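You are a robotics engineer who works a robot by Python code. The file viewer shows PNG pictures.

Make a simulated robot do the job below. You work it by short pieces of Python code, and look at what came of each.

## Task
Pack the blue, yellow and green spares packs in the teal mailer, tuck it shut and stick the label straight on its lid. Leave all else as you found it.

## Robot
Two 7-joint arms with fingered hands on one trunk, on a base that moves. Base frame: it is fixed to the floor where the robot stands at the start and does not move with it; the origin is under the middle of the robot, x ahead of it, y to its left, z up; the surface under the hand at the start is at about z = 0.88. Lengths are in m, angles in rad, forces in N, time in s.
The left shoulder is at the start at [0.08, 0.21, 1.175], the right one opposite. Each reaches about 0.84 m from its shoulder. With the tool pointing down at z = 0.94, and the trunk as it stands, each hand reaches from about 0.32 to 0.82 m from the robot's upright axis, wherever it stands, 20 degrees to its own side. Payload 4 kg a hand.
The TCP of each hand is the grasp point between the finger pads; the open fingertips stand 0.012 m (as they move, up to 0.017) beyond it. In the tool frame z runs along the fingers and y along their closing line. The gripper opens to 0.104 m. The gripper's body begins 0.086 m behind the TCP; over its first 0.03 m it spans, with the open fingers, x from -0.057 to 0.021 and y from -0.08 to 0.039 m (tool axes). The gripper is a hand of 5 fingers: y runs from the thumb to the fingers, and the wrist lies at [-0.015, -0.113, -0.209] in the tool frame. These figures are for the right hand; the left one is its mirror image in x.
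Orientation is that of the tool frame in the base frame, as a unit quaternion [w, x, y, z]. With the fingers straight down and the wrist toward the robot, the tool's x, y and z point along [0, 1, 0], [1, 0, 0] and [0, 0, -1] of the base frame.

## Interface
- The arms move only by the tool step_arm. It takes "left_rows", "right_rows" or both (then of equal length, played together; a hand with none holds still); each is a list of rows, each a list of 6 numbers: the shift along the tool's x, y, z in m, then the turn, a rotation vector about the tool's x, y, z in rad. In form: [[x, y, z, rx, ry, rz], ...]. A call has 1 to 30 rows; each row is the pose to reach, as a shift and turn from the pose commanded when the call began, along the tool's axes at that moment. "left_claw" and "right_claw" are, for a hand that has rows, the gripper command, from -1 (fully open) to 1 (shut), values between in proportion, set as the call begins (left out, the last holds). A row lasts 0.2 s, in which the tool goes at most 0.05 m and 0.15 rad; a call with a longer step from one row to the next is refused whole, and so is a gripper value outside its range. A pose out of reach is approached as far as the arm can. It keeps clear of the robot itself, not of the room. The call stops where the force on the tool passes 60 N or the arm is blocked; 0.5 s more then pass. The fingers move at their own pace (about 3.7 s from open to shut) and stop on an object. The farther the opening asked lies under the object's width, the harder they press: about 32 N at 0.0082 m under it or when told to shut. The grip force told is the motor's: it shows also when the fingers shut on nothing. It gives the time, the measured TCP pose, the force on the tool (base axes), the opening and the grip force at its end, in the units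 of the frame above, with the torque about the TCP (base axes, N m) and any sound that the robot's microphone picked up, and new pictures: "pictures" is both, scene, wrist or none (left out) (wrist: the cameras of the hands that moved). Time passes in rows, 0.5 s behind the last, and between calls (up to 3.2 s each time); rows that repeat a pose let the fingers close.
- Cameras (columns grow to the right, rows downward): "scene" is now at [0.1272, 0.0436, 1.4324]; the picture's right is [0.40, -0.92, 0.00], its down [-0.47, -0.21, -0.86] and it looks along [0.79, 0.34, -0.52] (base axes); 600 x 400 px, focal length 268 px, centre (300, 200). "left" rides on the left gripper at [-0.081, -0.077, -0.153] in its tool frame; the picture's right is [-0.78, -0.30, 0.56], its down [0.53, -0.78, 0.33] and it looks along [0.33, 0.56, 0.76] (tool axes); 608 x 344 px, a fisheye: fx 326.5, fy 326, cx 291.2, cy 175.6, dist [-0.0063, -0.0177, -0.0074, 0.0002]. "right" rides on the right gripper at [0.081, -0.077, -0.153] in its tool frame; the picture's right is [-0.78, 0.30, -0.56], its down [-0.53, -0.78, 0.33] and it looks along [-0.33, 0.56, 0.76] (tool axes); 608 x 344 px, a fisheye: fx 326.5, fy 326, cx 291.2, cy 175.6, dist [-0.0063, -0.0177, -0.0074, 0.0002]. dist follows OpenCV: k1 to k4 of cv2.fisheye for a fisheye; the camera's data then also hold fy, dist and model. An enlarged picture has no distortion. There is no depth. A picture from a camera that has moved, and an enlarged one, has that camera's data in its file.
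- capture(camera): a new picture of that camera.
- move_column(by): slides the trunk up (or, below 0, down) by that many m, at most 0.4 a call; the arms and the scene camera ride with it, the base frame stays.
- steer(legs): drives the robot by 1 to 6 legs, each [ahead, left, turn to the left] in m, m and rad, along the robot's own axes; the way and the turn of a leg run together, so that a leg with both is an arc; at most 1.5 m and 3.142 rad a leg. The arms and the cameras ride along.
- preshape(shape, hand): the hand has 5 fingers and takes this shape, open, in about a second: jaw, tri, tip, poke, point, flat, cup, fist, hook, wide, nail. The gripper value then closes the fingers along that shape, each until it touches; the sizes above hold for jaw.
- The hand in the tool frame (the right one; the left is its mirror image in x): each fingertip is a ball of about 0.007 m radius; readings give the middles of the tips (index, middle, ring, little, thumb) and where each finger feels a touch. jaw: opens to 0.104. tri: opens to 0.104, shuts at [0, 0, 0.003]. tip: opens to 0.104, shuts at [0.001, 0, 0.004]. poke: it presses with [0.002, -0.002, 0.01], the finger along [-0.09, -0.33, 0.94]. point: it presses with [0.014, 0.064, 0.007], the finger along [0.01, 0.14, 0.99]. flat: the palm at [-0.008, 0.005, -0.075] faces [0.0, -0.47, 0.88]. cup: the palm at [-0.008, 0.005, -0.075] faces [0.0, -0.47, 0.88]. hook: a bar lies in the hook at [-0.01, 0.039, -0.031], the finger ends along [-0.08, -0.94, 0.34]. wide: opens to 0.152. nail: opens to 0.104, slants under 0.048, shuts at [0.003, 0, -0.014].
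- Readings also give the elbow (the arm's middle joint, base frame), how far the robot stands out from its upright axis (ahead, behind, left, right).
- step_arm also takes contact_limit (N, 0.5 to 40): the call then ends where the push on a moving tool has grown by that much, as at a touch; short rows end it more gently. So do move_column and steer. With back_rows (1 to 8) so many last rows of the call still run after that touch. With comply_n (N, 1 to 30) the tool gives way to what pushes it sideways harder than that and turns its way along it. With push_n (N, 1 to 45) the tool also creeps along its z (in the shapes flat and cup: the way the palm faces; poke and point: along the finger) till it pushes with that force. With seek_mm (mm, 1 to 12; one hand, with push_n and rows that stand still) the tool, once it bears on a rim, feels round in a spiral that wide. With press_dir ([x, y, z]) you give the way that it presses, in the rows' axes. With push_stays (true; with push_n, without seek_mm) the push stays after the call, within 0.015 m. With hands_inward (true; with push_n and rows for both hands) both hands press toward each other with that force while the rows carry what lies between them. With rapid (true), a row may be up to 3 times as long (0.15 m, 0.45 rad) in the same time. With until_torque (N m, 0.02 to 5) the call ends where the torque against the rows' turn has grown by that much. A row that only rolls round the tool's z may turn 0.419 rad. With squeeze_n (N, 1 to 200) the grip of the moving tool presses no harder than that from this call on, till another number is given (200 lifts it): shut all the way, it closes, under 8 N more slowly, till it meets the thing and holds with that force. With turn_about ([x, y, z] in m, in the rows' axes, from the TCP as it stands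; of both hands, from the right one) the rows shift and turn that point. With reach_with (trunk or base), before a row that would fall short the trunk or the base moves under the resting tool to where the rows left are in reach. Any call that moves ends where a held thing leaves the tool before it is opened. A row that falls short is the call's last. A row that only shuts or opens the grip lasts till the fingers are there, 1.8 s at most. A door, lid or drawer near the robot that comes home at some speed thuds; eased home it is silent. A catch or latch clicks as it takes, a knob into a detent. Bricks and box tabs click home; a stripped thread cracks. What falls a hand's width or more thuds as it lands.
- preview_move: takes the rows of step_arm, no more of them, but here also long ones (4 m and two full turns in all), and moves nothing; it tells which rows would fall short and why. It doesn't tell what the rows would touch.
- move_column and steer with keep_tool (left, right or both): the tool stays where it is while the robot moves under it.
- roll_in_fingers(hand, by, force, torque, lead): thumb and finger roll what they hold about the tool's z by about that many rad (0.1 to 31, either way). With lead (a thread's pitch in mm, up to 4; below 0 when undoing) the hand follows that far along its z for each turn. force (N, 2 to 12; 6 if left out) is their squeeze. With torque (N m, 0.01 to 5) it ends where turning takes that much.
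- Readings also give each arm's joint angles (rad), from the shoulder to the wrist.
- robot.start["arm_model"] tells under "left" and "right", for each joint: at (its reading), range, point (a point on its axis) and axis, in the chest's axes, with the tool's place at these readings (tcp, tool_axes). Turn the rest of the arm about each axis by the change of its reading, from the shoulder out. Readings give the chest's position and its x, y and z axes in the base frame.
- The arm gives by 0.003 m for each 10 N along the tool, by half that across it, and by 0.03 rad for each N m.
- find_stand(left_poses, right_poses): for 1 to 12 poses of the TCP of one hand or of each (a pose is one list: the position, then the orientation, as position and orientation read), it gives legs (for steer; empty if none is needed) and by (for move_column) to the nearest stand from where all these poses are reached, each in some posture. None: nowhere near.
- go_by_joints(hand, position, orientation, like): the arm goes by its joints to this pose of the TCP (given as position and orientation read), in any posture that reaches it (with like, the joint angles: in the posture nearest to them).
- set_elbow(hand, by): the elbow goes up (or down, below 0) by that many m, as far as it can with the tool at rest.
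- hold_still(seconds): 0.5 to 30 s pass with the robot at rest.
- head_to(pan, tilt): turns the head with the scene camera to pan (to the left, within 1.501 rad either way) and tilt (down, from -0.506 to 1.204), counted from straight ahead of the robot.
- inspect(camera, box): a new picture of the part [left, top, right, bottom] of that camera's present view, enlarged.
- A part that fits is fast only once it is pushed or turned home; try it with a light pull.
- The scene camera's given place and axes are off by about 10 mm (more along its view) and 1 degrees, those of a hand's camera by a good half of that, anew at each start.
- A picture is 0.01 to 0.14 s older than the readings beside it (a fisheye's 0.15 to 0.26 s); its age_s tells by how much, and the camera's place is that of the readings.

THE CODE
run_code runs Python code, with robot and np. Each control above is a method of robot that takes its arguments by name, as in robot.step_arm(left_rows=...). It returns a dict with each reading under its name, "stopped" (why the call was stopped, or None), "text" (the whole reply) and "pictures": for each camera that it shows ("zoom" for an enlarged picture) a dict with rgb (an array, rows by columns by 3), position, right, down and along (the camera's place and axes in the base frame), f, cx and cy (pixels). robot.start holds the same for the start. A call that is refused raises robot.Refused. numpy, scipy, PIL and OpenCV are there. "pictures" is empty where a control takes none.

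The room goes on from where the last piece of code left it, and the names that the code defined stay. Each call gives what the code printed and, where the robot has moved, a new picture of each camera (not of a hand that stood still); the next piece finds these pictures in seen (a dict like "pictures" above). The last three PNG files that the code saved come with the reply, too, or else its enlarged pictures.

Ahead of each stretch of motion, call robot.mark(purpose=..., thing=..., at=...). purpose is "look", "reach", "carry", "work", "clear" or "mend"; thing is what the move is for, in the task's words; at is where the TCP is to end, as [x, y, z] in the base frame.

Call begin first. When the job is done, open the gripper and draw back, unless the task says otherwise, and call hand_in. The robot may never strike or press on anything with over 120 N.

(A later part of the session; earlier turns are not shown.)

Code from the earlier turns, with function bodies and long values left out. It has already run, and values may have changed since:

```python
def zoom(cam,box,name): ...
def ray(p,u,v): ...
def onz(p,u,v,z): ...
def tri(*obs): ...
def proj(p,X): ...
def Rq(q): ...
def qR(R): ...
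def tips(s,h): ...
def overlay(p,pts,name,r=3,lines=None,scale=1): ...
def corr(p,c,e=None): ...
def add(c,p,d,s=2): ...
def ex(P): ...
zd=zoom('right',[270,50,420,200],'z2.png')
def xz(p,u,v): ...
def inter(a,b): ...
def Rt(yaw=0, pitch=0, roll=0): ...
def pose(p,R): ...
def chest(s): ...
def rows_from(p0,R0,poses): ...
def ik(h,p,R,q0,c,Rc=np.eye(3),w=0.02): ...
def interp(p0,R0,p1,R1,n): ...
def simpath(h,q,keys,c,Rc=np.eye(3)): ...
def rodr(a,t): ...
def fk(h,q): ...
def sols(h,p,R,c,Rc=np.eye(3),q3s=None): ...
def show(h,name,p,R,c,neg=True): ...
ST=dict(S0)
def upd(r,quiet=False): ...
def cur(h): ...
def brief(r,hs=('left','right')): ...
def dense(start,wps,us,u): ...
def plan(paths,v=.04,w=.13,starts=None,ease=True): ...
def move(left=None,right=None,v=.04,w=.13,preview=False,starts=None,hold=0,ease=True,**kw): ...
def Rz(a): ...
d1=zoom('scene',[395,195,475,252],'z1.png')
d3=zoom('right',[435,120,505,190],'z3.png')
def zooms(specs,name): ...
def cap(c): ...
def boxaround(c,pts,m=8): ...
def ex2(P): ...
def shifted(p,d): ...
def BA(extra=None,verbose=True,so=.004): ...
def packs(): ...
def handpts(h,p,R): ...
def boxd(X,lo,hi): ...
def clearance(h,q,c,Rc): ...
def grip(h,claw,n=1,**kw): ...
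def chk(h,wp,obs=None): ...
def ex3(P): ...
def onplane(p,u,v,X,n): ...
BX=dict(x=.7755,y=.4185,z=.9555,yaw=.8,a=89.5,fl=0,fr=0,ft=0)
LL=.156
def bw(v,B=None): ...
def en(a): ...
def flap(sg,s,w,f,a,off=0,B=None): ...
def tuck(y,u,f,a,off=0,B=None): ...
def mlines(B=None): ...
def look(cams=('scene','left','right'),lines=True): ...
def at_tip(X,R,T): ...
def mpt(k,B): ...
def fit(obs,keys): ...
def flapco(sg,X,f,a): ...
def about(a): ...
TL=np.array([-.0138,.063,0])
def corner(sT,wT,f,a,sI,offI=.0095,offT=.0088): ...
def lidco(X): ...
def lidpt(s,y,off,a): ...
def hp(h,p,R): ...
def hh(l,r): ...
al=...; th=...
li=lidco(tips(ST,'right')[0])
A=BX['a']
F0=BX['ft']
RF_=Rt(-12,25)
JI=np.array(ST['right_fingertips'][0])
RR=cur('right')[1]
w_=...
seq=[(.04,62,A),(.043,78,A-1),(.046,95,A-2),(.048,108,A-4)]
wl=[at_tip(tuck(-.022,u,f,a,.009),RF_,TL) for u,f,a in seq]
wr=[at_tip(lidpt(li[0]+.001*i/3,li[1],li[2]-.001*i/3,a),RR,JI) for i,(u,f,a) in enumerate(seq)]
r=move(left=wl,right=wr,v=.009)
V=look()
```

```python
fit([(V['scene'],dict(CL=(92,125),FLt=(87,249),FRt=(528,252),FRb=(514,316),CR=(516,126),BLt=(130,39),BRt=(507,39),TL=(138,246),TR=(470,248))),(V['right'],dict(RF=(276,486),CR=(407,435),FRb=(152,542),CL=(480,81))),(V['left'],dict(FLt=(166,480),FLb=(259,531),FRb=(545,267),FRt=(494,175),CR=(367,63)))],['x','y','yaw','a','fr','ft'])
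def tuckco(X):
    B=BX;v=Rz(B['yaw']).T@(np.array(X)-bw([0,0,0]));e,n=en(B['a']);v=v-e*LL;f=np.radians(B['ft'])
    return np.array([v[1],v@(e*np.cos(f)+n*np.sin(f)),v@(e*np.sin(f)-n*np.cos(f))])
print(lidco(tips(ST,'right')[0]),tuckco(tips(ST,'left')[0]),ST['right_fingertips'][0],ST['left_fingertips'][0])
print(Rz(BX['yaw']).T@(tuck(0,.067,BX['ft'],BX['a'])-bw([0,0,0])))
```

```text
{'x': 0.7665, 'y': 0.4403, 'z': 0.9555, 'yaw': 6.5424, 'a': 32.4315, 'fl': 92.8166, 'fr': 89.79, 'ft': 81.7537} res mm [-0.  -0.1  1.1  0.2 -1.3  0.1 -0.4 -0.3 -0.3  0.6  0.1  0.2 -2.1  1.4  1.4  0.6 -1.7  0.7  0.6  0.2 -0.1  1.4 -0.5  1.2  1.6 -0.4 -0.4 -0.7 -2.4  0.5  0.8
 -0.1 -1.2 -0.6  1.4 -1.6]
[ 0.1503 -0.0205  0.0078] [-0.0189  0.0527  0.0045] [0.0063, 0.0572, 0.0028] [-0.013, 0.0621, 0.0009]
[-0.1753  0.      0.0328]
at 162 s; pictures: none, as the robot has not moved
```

```python
A=BX['a'];Y=BX['yaw'];JI=np.array([.0058,.0575,.0035]);RR=Rt(86+Y,9)
wr=[at_tip(lidpt(.135,-.02,.0105,A),Rt(88+Y,13),JI),at_tip(lidpt(.085,-.02,.0095,A),RR,JI),at_tip(lidpt(.08,-.02,.0062,A),RR,JI)]
r=move(right=wr,preview=True)
if 'short' not in r['text']:
    robot.mark(purpose='work',thing='lid of the teal mailer',at=[float(x) for x in wr[-1][0]])
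    r=move(right=wr,v=.016,hold=2)
    V=look(('scene','right'))
    print(lidco(tips(ST,'right')[0]),tuckco(tips(ST,'left')[0]))
```

```text
4 rows: every row is in reach
right fingertips at the last pose, as now bent (base frame): [[0.705, 0.414, 1.002], [0.722, 0.416, 1.002], [0.738, 0.417, 1.006], [0.755, 0.412, 1.024], [0.716, 0.299, 0.986]]
8 rows
t 163.4 stopped None
  right [0.7151, 0.3587, 0.997] [-0.002, -0.019, 0.997, 0.078] F [0.8, 0.1, 1.0] w 0.1031 g 0.0 q [0.239, 1.035, -1.005, 0.942, -1.599, 1.29, 1.965] elb [0.4811, 0.0537, 1.1504]
  * left_mean force : [-2.03, 0.35, 1.32]
  * left_touch : [[-0.01, 0.069, 0.0053], None, None, None, None]
  * right_mean force : [0.41, -0.16, 1.08]
  * right_touch : [[0.0084, 0.0578, 0.0082], None, None, None, None]
  * right joints allow a turn about the tool's z of : [0.698, -0.698]
[ 0.0779 -0.0169  0.007 ] [-0.0193  0.0531  0.0064]
at 164 s; pictures: scene, right, left, z1.png, z2.png
```

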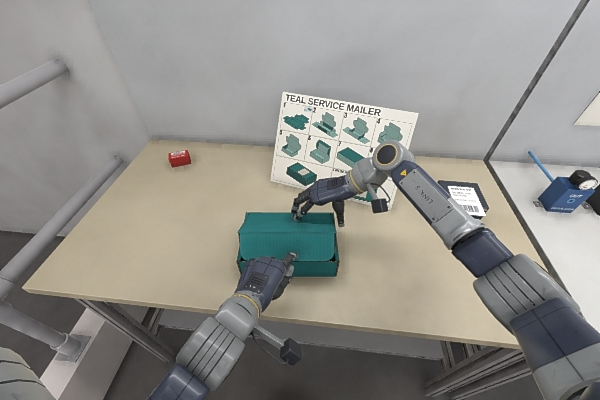

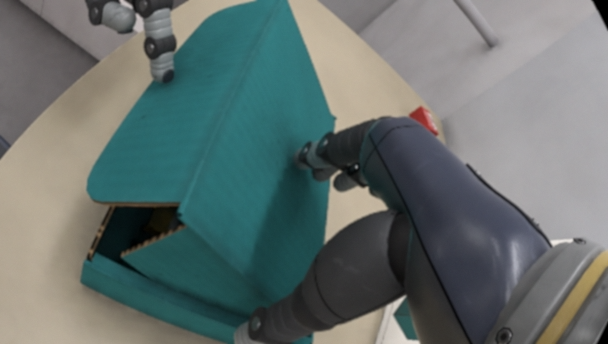

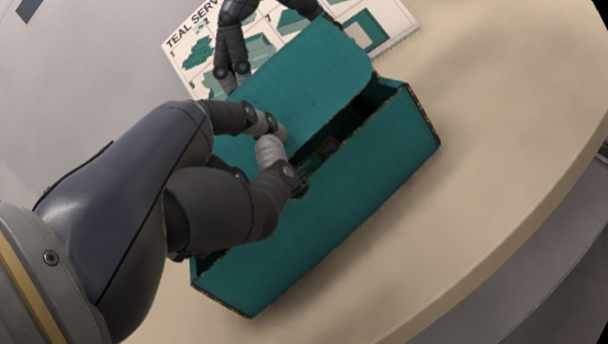

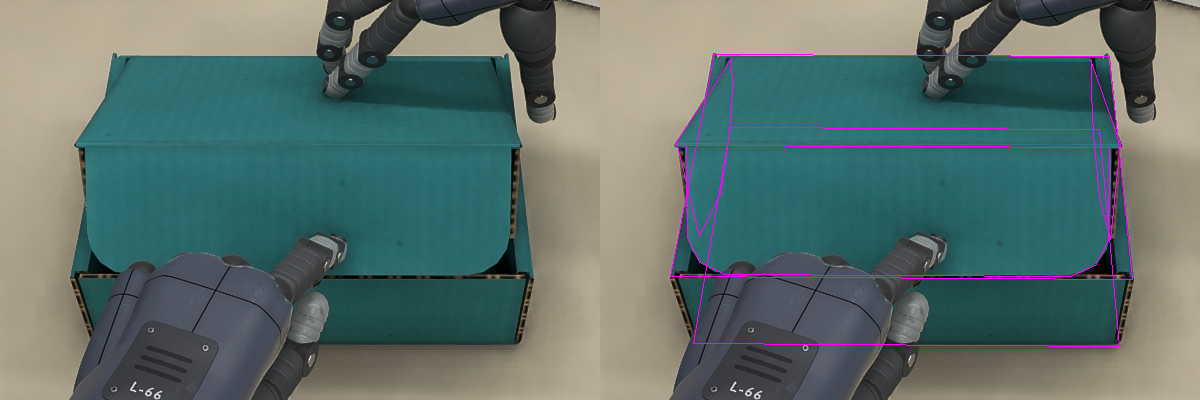

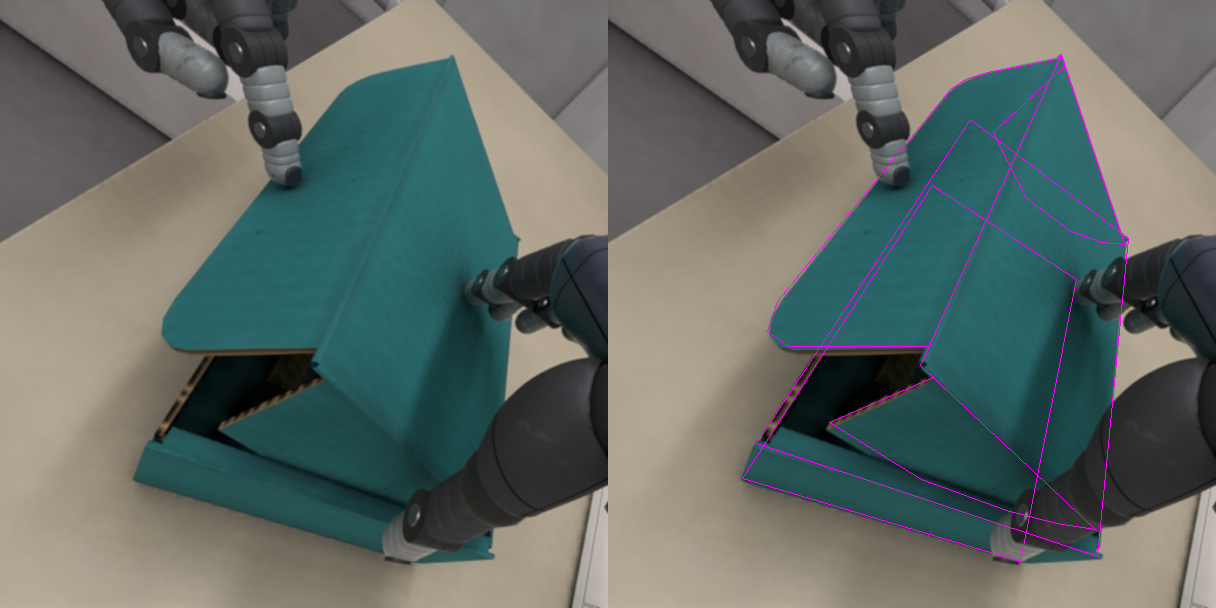

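```python
wl=[at_tip(tuck(-.019,u,f,a,.009),RF_,TL) for u,f,a in[(.051,87,32),(.047,98,31)]]
wr=[at_tip(lidpt(s,-.019,o,a),RR,JI) for s,o,a in[(.08,.005,32),(.082,.004,31)]]
robot.mark(purpose='work',thing='tuck flap of the teal mailer',at=[float(x) for x in wl[-1][0]])
print(wl[-1][0]-cur('left')[0],wr[-1][0]-cur('right')[0])
r=move(left=wl,right=wr,v=.005,hold=2)
BX.update(a=31,ft=96)
V=look(('scene','right'))
print(lidco(tips(ST,'right')[0]),tuckco(tips(ST,'left')[0]))
```

```text
[ 0.009   0.0013 -0.0071] [-0.0059 -0.0021 -0.0014]
7 rows
t 165.5 stopped None
  left [0.5555, 0.4283, 0.9689] [0.169, 0.758, 0.615, 0.136] F [-2.7, -0.2, 0.0] w 0.0959 g 0.0 q [-0.419, -0.454, -0.042, 2.152, -0.382, -0.658, 0.41] elb [0.1032, 0.6125, 1.0546]
  right [0.7094, 0.3549, 0.9958] [-0.003, -0.02, 0.997, 0.08] F [2.2, 1.1, 1.2] w 0.1014 g 0.1 q [0.26, 1.019, -1.011, 0.976, -1.604, 1.292, 1.974] elb [0.4788, 0.0497, 1.1461]
  * left_mean force : [-3.16, -0.65, 1.04]
  * left_touch : [[-0.0096, 0.0677, 0.0045], None, None, None, None]
  * right_mean force : [3.0, 0.09, 1.85]
  * right_touch : [[0.0088, 0.059, 0.0061], None, None, None, None]
  * left joints allow a turn about the tool's z of : [1.396, -1.571]
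  * right joints allow a turn about the tool's z of : [0.698, -0.873]
[ 0.0837 -0.0188  0.0062] [-0.0189  0.049   0.0092]
at 166 s; pictures: scene, right, left, z1.png, z2.png
```

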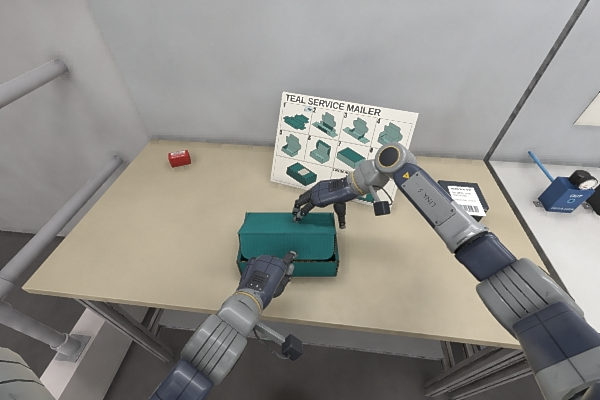

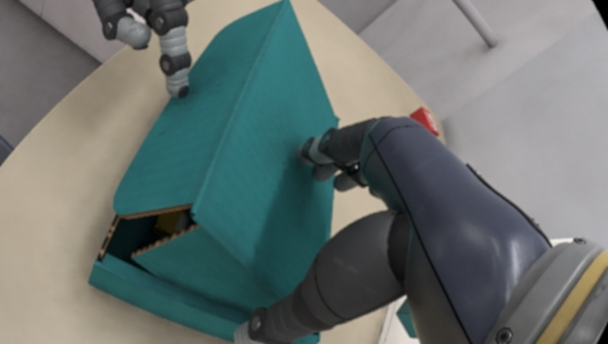

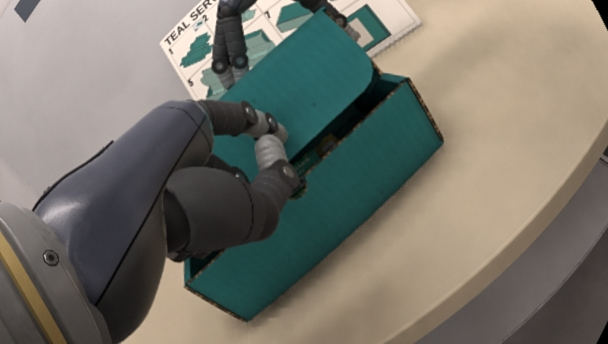

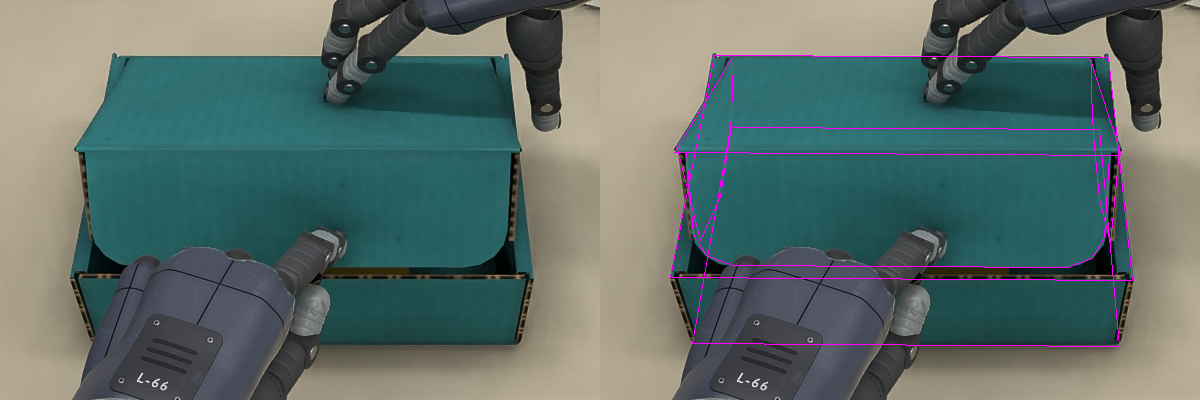

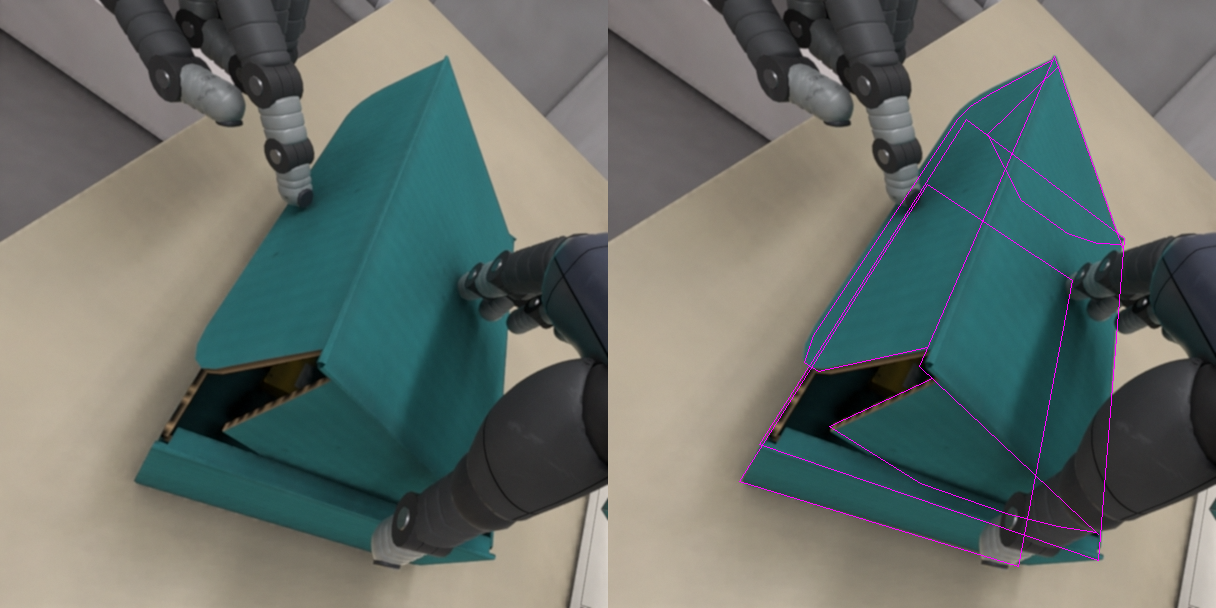

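```python
wl=[at_tip(tuck(-.019,u,f,a,.009),RF_,TL) for u,f,a in[(.048,104,30.5),(.046,112,29)]]
wr=[at_tip(lidpt(s,-.019,o,a),RR,JI) for s,o,a in[(.084,.0045,30.3),(.086,.0035,29)]]
print(wl[-1][0]-cur('left')[0],wr[-1][0]-cur('right')[0])
r=move(left=wl,right=wr,v=.005)
BX.update(a=29.5,ft=110)
V=look(('scene','right'))
print(lidco(tips(ST,'right')[0]),tuckco(tips(ST,'left')[0]),Rz(BX['yaw']).T@(tuck(0,.067,BX['ft'],BX['a'])-bw([0,0,0])))
```

```text
[ 0.0102  0.0013 -0.009 ] [-0.0054  0.0011 -0.0011]
5 rows
t 167.0 stopped None
  left [0.5651, 0.428, 0.9594] [0.168, 0.758, 0.615, 0.136] F [-3.3, 0.0, -0.3] w 0.0959 g 0.1 q [-0.424, -0.424, -0.016, 2.105, -0.349, -0.639, 0.389] elb [0.1129, 0.6102, 1.048]
  right [0.705, 0.3564, 0.9963] [-0.002, -0.021, 0.997, 0.08] F [5.0, 0.6, 3.2] w 0.1018 g 0.0 q [0.269, 1.009, -1.019, 1.002, -1.609, 1.286, 1.986] elb [0.4766, 0.0466, 1.1453]
  * left_touch : [[-0.0099, 0.0666, 0.0052], None, None, None, None]
  * right_touch : [[0.0079, 0.0576, 0.0077], None, None, None, None]
  * left joints allow a turn about the tool's z of : [1.396, -1.571]
  * right joints allow a turn about the tool's z of : [0.698, -0.873]
[ 0.0855 -0.0189  0.0055] [-0.0199  0.0487  0.009 ] [-0.1468 -0.      0.0107]
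at 167 s; pictures: scene, right, left, z1.png, z2.png
```

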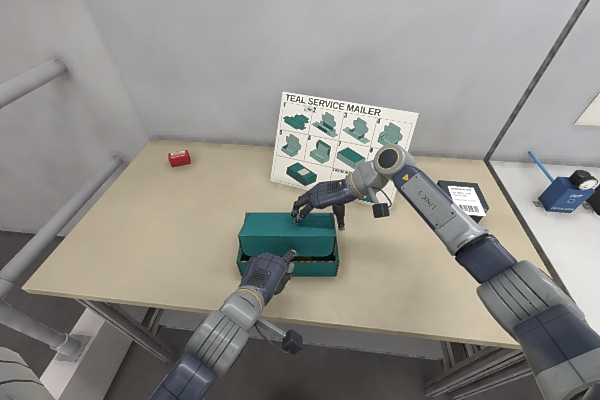

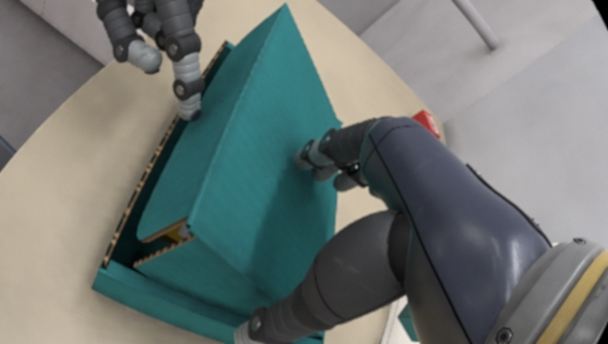

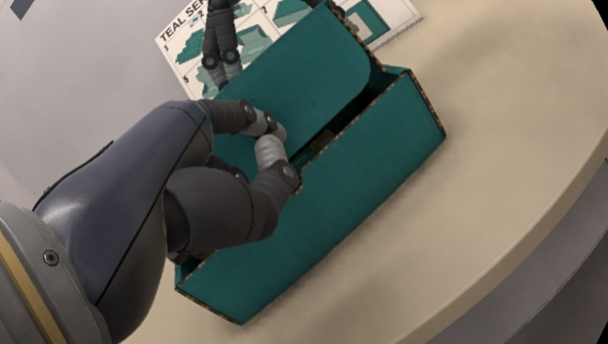

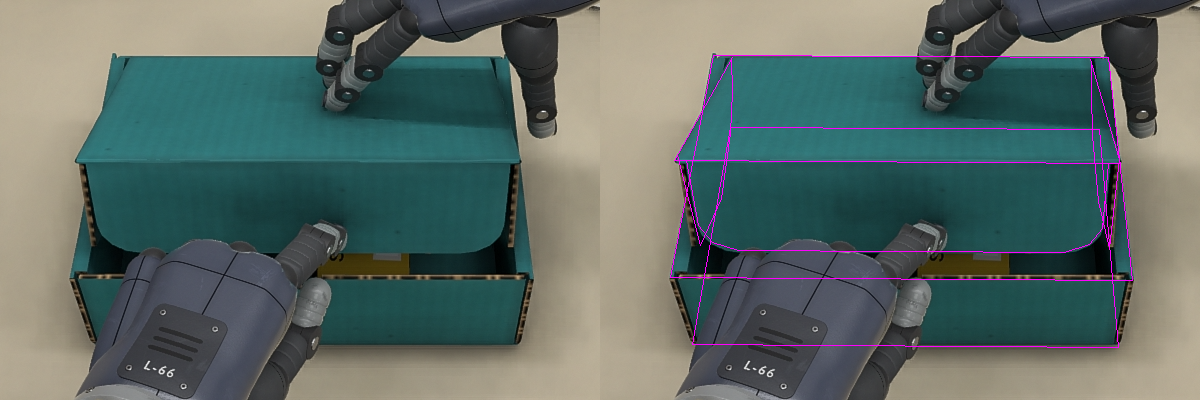

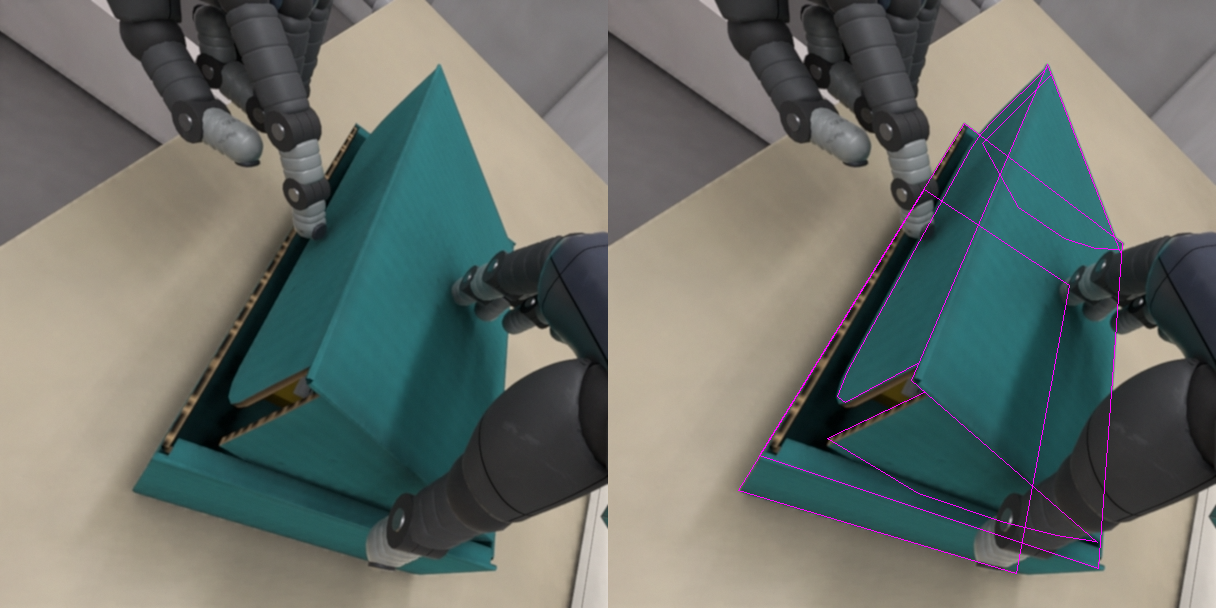

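```python
wl=[at_tip(tuck(-.0195,u,f,a,.009),RF_,TL) for u,f,a in[(.047,110,25.5),(.045,108,21)]]
wr=[at_tip(lidpt(s,-.019,o,a),RR,JI) for s,o,a in[(.086,.0042,25.5),(.086,.004,21)]]
r=move(left=wl,right=wr,v=.006)
BX.update(a=21.5,ft=107)
V=look(('scene','right'))
print(lidco(tips(ST,'right')[0]),tuckco(tips(ST,'left')[0]),Rz(BX['yaw']).T@(tuck(0,.067,BX['ft'],BX['a'])-bw([0,0,0])))
```

```text
5 rows
t 168.5 stopped None
  left [0.5598, 0.4302, 0.9407] [0.165, 0.76, 0.614, 0.136] F [-3.8, -0.1, -1.8] w 0.0959 g 0.0 q [-0.407, -0.452, -0.028, 2.058, -0.379, -0.569, 0.417] elb [0.1035, 0.6096, 1.0502]
  right [0.6976, 0.3566, 0.9864] [-0.002, -0.022, 0.997, 0.08] F [2.4, 3.8, 4.9] w 0.1011 g 0.2 q [0.281, 0.981, -1.033, 1.019, -1.618, 1.274, 1.977] elb [0.4685, 0.047, 1.1383]
  * left_touch : [[-0.0108, 0.0689, 0.005], None, None, None, None]
  * right_touch : [[0.0104, 0.0586, 0.009], None, None, None, None]
  * left joints allow a turn about the tool's z of : [1.571, -1.571]
  * right joints allow a turn about the tool's z of : [0.873, -1.047]
[ 0.0885 -0.0206  0.0037] [-0.0178  0.047   0.0088] [-0.1504  0.     -0.0096]
at 168 s; pictures: scene, right, left, z1.png, z2.png
```

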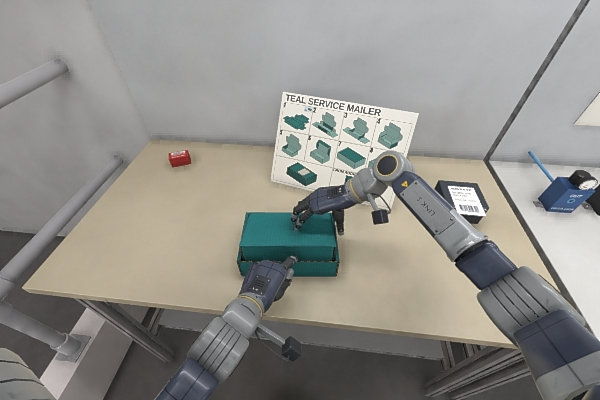

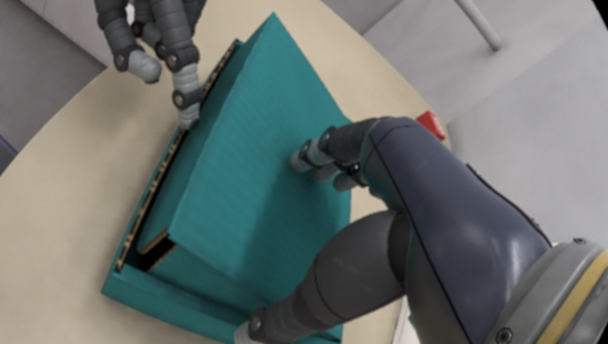

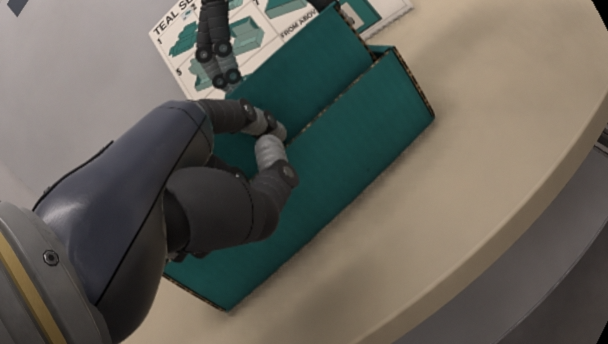

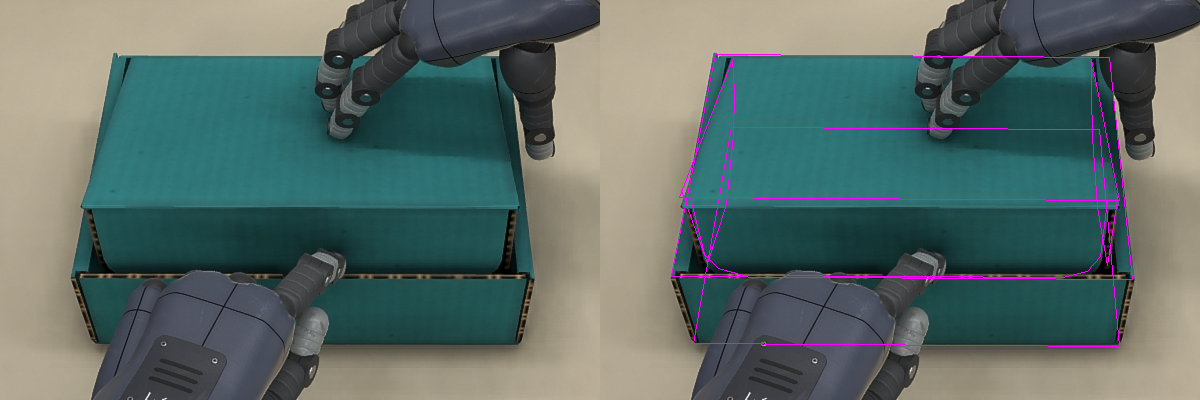

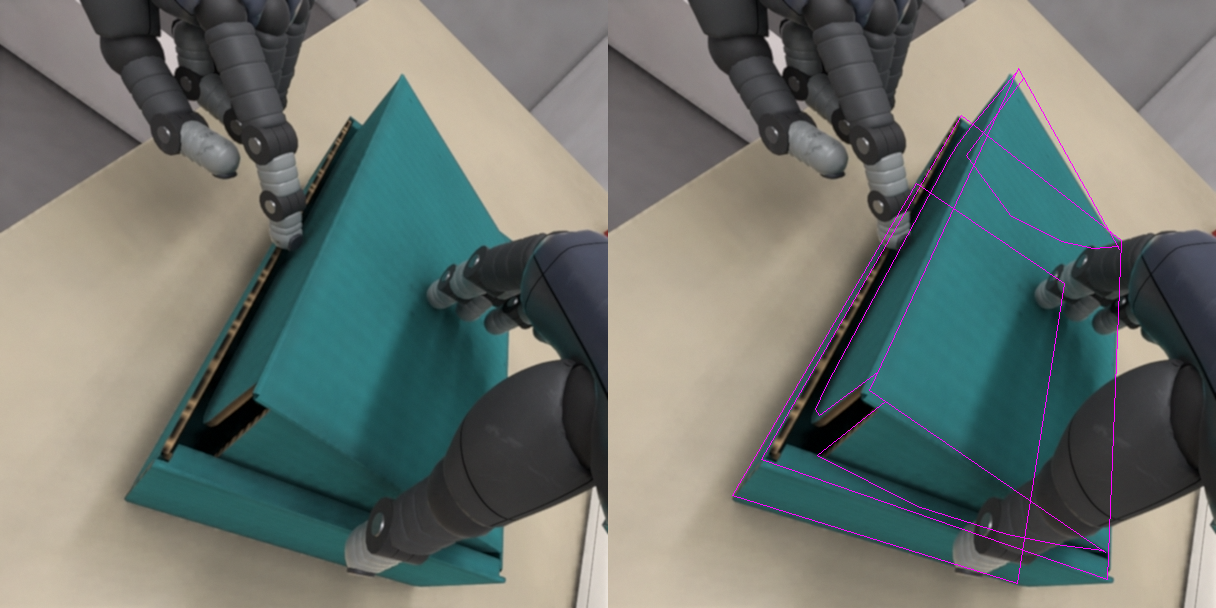

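```python
RP=Rt(-22,8)
wl=[at_tip(bw([-.174,-.016,.02]),Rt(-13,23),TL),at_tip(bw([-.18,.01,.05]),Rt(-18,15),TL),at_tip(bw([-.146,.03,.035]),RP,TL)]
wr=[at_tip(lidpt(.0885,-.02,.006,18.5),Rt(86+Y,8),JI),at_tip(lidpt(.089,-.02,.006,11),Rt(86+Y,4),JI),at_tip(lidpt(.09,-.021,.006,3),Rt(86+Y,0),JI)]
r=move(left=wl,right=wr,preview=True)
if 'short' not in r['text']:
    robot.mark(purpose='work',thing='lid of the teal mailer',at=[float(x) for x in wr[-1][0]])
    r=move(left=wl,right=wr,v=.014,w=.06)
    BX.update(a=3,ft=91)
    V=look(('scene','right'))
    print(lidco(tips(ST,'right')[0]),lidco(tips(ST,'left')[0]))
```

```text
5 rows: every row is in reach
left fingertips at the last pose, as now bent (base frame): [[0.618, 0.455, 0.992], [0.556, 0.505, 1.038], [0.559, 0.521, 1.043], [0.562, 0.532, 1.048], [0.585, 0.464, 1.014]]
right fingertips at the last pose, as now bent (base frame): [[0.677, 0.405, 0.961], [0.695, 0.41, 0.961], [0.711, 0.411, 0.965], [0.727, 0.41, 0.984], [0.69, 0.291, 0.965]]
10 rows
t 171.0 stopped None
  left [0.5674, 0.4903, 0.981] [0.061, 0.826, 0.56, 0.04] F [0.2, 0.2, 0.3] w 0.0959 g 0.0 q [-0.525, -0.157, 0.511, 2.18, 0.325, -1.283, -0.298] elb [0.1799, 0.5744, 1.0212]
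  right [0.6877, 0.351, 0.9685] [0.002, -0.025, 1.0, -0.001] F [0.6, -0.5, 3.3] w 0.1008 g 0.1 q [0.269, 1.004, -1.121, 1.07, -1.733, 1.278, 2.098] elb [0.4755, 0.0458, 1.1456]
  * right_touch : [[0.0085, 0.0518, 0.011], [-0.0065, 0.0621, 0.0109], None, None, None]
  * left joints allow a turn about the tool's z of : [1.047, -4.189]
  * right joints allow a turn about the tool's z of : [0.698, -1.047]
[ 0.0919 -0.0301  0.0028] [0.1454 0.0295 0.0276]
at 171 s; pictures: scene, right, left, z1.png, z2.png
```

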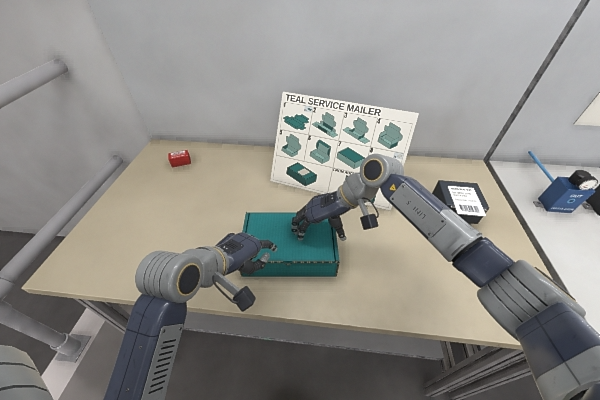

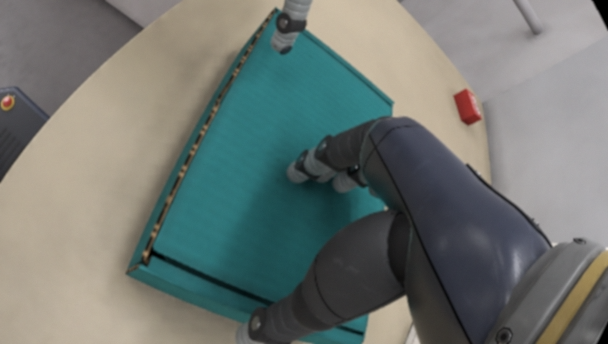

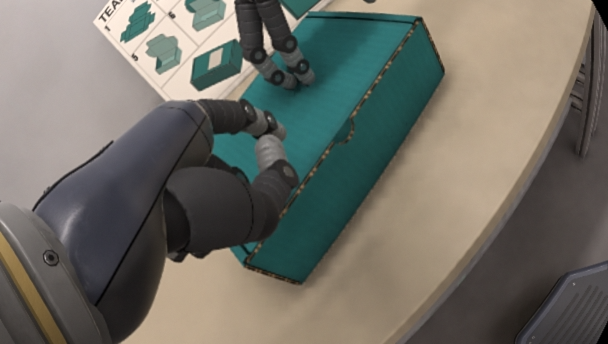

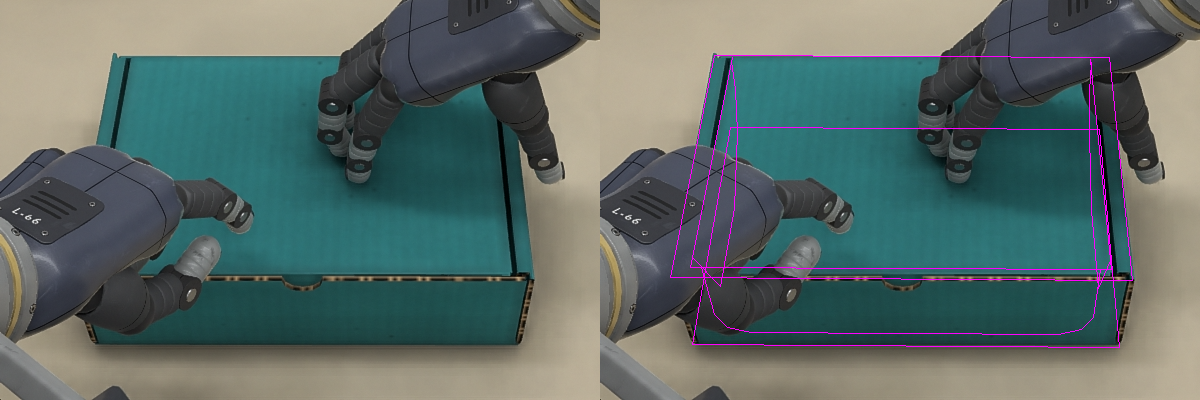

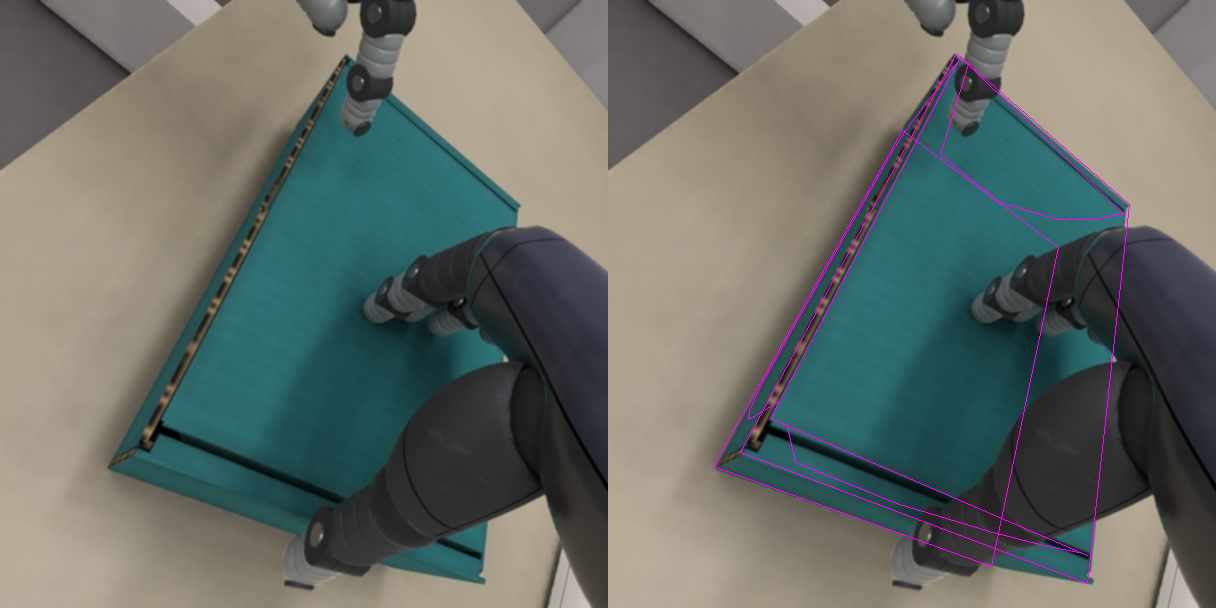

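```python
r=move(left=[at_tip(bw([-.144,.028,.001]),RP,TL)],v=.005,contact_limit=9,ease=False)
BX.update(a=0,ft=90)
print(lidco(tips(ST,'right')[0]),lidco(tips(ST,'left')[0]))
e1=zoom('scene',[420,172,500,226],'z1.png')
e2=zoom('right',[110,0,420,344],'z2.png')
```

```text
7 rows
t 172.9 stopped None
  left [0.5673, 0.4886, 0.9504] [0.058, 0.829, 0.556, 0.038] F [-0.4, 0.3, 2.1] w 0.0959 g 0.0 q [-0.531, -0.218, 0.48, 2.1, 0.33, -1.148, -0.304] elb [0.1631, 0.585, 1.0237]
  * left_touch : [[-0.0141, 0.0618, 0.0048], None, None, None, None]
  * right_touch : [None, [-0.0113, 0.0622, 0.012], None, None, None]
  * left joints allow a turn about the tool's z of : [1.222, -1.745]
[ 0.0917 -0.0225  0.0065] [0.1444 0.0273 0.0041]
at 173 s; pictures: scene, left, z1.png, z2.png
```

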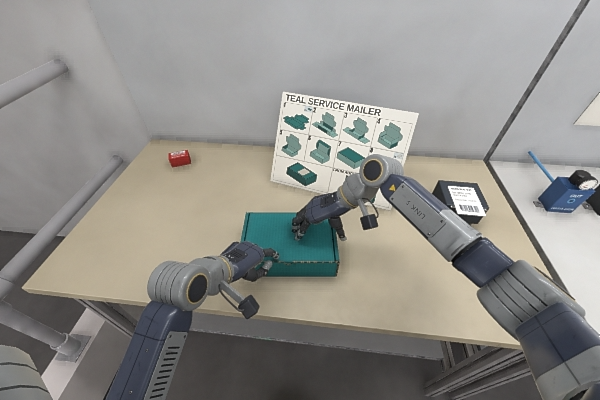

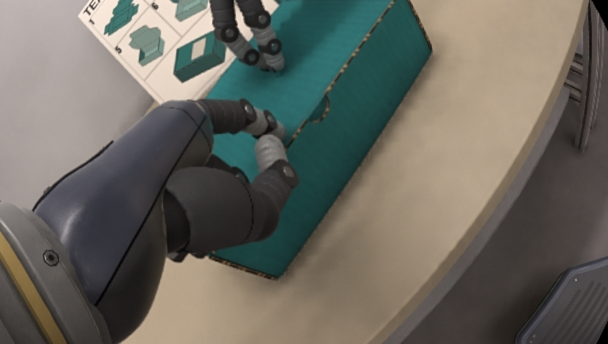

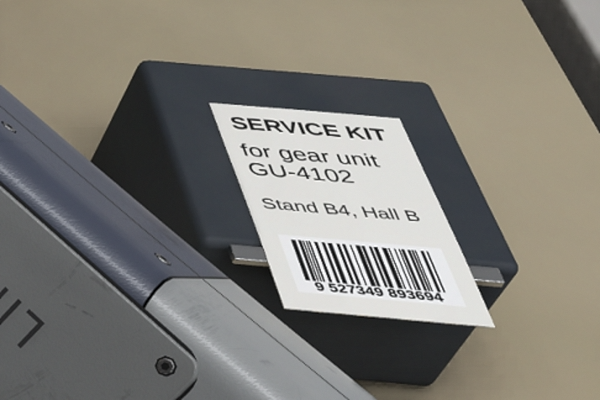

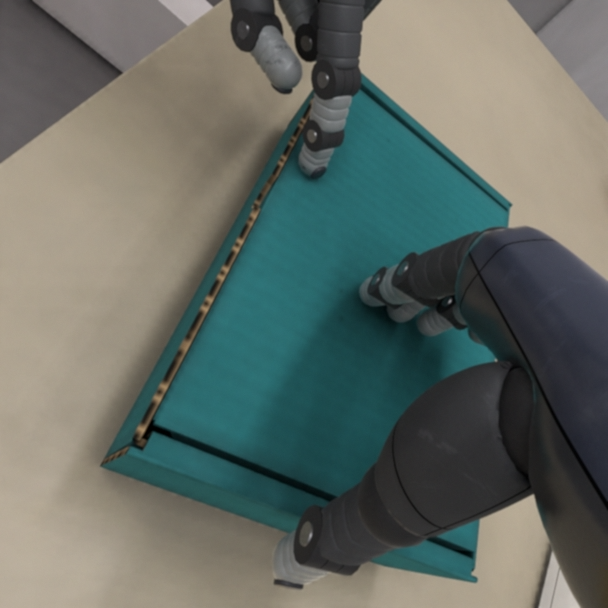

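```python
D1=corr(d1,'scene');D3=corr(d3,'right');ZD=corr(zd,'right');E1=corr(e1,'scene')
LB=dict(FL=tri((D1,211,222),(D3,165,150),(E1,283,308)),BL=tri((D1,224,81),(D3,404,313),(ZD,314,185),(E1,209,102)),FR=tri((D1,421,271),(E1,495,327)),BR=tri((D1,411,119),(E1,399,118)))
for k,v in LB.items(): print(k,v)
print('bar',tri((D1,183,184),(E1,233,259),(D3,209,150),(ZD,243,316)),tri((D1,451,240),(E1,503,281)))
print('disp bottom',tri((D1,124,303),(ZD,120,368)),tri((D1,422,376),(E1,429,385)))
```

```text
FL (array([ 0.82  , -0.029 ,  0.9569]), [0.0005, 0.0002, 0.0004])
BL (array([ 0.9339, -0.0293,  0.9577]), [0.0004, 0.0002, 0.0003, 0.0003])
FR (array([ 0.821 , -0.106 ,  0.9557]), [0.0, 0.0])
BR (array([ 0.9344, -0.1056,  0.9571]), [0.0001, 0.0001])
bar (array([ 0.8446, -0.0171,  0.9563]), [0.0007, 0.0003, 0.0003, 0.0004]) (array([ 0.8453, -0.1169,  0.9567]), [0.0005, 0.0005])
disp bottom (array([ 0.8537, -0.0089,  0.8837]), [0.0008, 0.0008]) (array([ 0.8555, -0.1271,  0.8813]), [0.0002, 0.0002])
at 173 s; pictures: none, as the robot has not moved
```

```python
RG=Rt(0,63)
wr=[([.688,.335,1.01],Rt(85,6)),([.71,.18,1.02],Rt(50,30)),([.74,.0,.99],Rt(12,56)),([.785,-.064,.965],RG)]
wl=[at_tip(bw([-.144,.032,.035]),Rt(-25,8),TL),at_tip(bw([-.12,.06,.05]),Rt(-40,9),TL),at_tip(bw([-.08,.09,.055]),Rt(-60,10),TL),at_tip(bw([-.055,.10,.055]),Rt(-75,10),TL)]
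r=move(left=wl+[wl[-1]],right=wr+[([.829,-.064,.958],RG)],preview=True)
c,Rc=chest(ST)
for q,m,pts in sols('right',[.829,-.064,.958],RG,c,Rc,q3s=np.arange(-2,1.3,.4)): print(q.round(2),round(m,2),pts[3].round(2),pts[5].round(3))
X,rr=hp('right',np.array([.829,-.064,.958]),RG);print((X[:,2]-rr).round(3))
```

```text
19 rows: every row is in reach
left fingertips at the last pose, as now bent (base frame): [[0.7, 0.533, 1.01], [0.702, 0.615, 1.054], [0.716, 0.623, 1.058], [0.727, 0.627, 1.063], [0.686, 0.567, 1.031]]
right fingertips at the last pose, as now bent (base frame): [[0.86, -0.057, 1.01], [0.862, -0.074, 1.012], [0.858, -0.09, 1.014], [0.84, -0.106, 1.021], [0.806, -0.064, 0.908]]
[ 0.98  0.95 -2.    0.73  1.33  0.89  0.04] 0.57 [ 0.36 -0.09  1.15] [ 0.591 -0.079  0.952]
[ 1.03  0.79 -1.6   0.73  0.83  0.75  0.15] 0.7 [ 0.33 -0.06  1.1 ] [ 0.591 -0.079  0.952]
[ 1.03  0.79 -1.6   0.73 -2.31 -0.75 -2.99] 0.01 [ 0.33 -0.06  1.1 ] [ 0.591 -0.079  0.952]
[ 0.99  0.65 -1.2   0.73  0.32  0.67  0.33] 0.7 [ 0.32 -0.03  1.07] [ 0.591 -0.079  0.952]
[ 0.99  0.65 -1.2   0.73 -2.82 -0.67 -2.81] 0.04 [ 0.32 -0.03  1.07] [ 0.591 -0.079  0.952]
[ 0.88  0.55 -0.8   0.73 -0.14  0.66  0.52] 0.7 [0.32 0.01 1.05] [ 0.591 -0.079  0.952]
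[ 0.72  0.5  -0.4   0.73 -0.51  0.69  0.67] 0.7 [0.33 0.04 1.04] [ 0.591 -0.079  0.952]
[ 0.72  0.5  -0.4   0.73  2.63 -0.69 -2.47] 0.23 [0.33 0.04 1.04] [ 0.591 -0.079  0.952]
[ 0.53  0.48 -0.    0.73  2.31 -0.75 -2.37] 0.55 [0.34 0.07 1.04] [ 0.591 -0.079  0.952]
[ 0.53  0.48 -0.    0.73 -0.83  0.75  0.77] 0.7 [0.34 0.07 1.04] [ 0.591 -0.079  0.952]
[ 0.35  0.5   0.4   0.73  2.03 -0.82 -2.3 ] 0.7 [0.36 0.09 1.04] [ 0.591 -0.079  0.952]
[ 0.35  0.5   0.4   0.73 -1.11  0.82  0.85] 0.7 [0.36 0.09 1.04] [ 0.591 -0.079  0.952]
[ 0.18  0.55  0.8   0.73  1.74 -0.92 -2.26] 0.7 [0.39 0.12 1.05] [ 0.591 -0.079  0.952]
[ 0.18  0.55  0.8   0.73 -1.4   0.92  0.89] 0.7 [0.39 0.12 1.05] [ 0.591 -0.079  0.952]
[ 0.07  0.65  1.2   0.73  1.43 -1.03 -2.25] 0.7 [0.42 0.13 1.07] [ 0.591 -0.079  0.952]
[ 0.07  0.65  1.2   0.73 -1.71  1.03  0.89] 0.7 [0.42 0.13 1.07] [ 0.591 -0.079  0.952]
[1.001 1.014 1.02  1.011 0.993 1.001 1.014 1.02  1.011 0.993 1.001 1.014 1.02  1.011 0.993 1.001 1.014 1.02  1.011 0.993 0.895 0.905 0.923 0.939 0.954 0.922
 0.9   0.931 0.95 ]
at 173 s; pictures: scene
```

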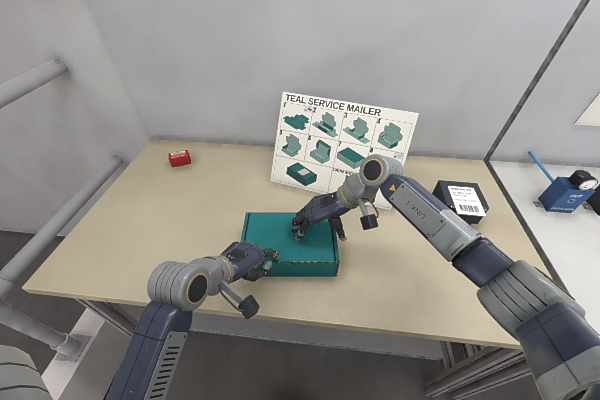

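```python
robot.mark(purpose='reach',thing='label',at=[.83,-.064,.96])
wr=[([.688,.335,1.01],Rt(85,6)),([.71,.18,1.02],Rt(50,30)),([.745,.01,.99],Rt(12,56)),([.795,-.064,.963],RG)]
r=move(left=wl,right=wr,right_claw=0.35)
print(ST['right_fingertips'])
f1=zoom('right',[150,20,400,270],'z1.png');F1=corr(f1,'right')
overlay(F1,[LB[k][0] for k in LB]+list(tips(ST,'right')),'z1.png')
f2=zoom('scene',[318,160,402,216],'z2.png')
f3=zoom('scene',[225,200,351,284],'z3.png')
```

```text
18 rows
t 176.9 stopped None
  left [0.6981, 0.5974, 0.9988] [0.084, 0.988, 0.132, 0.011] F [0.6, -0.2, 0.5] w 0.0959 g 0.1 q [0.134, 0.808, 0.546, 1.115, 0.454, -2.012, -1.639] elb [0.4434, 0.5646, 1.0931]
  right [0.7974, -0.0636, 0.9675] [0.371, 0.6, 0.607, 0.367] F [-0.1, 0.9, -0.7] w 0.034 g 0.1 q [0.845, 0.38, -0.433, 0.929, -0.679, 0.675, 0.803] elb [0.2969, 0.0531, 1.0282]
  * left joints allow a turn about the tool's z of : [1.745, -4.712]
  * right joints allow a turn about the tool's z of : [0.873, -4.538]
[[0.0063, 0.0241, 0.0039], [-0.0109, 0.0236, 0.0037], [-0.0271, 0.0241, 0.0003], [-0.0421, 0.0262, -0.0123], [0.0002, -0.0251, 0.0028]]
at 177 s; pictures: scene, right, left, z1.png, z2.png, z3.png
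```

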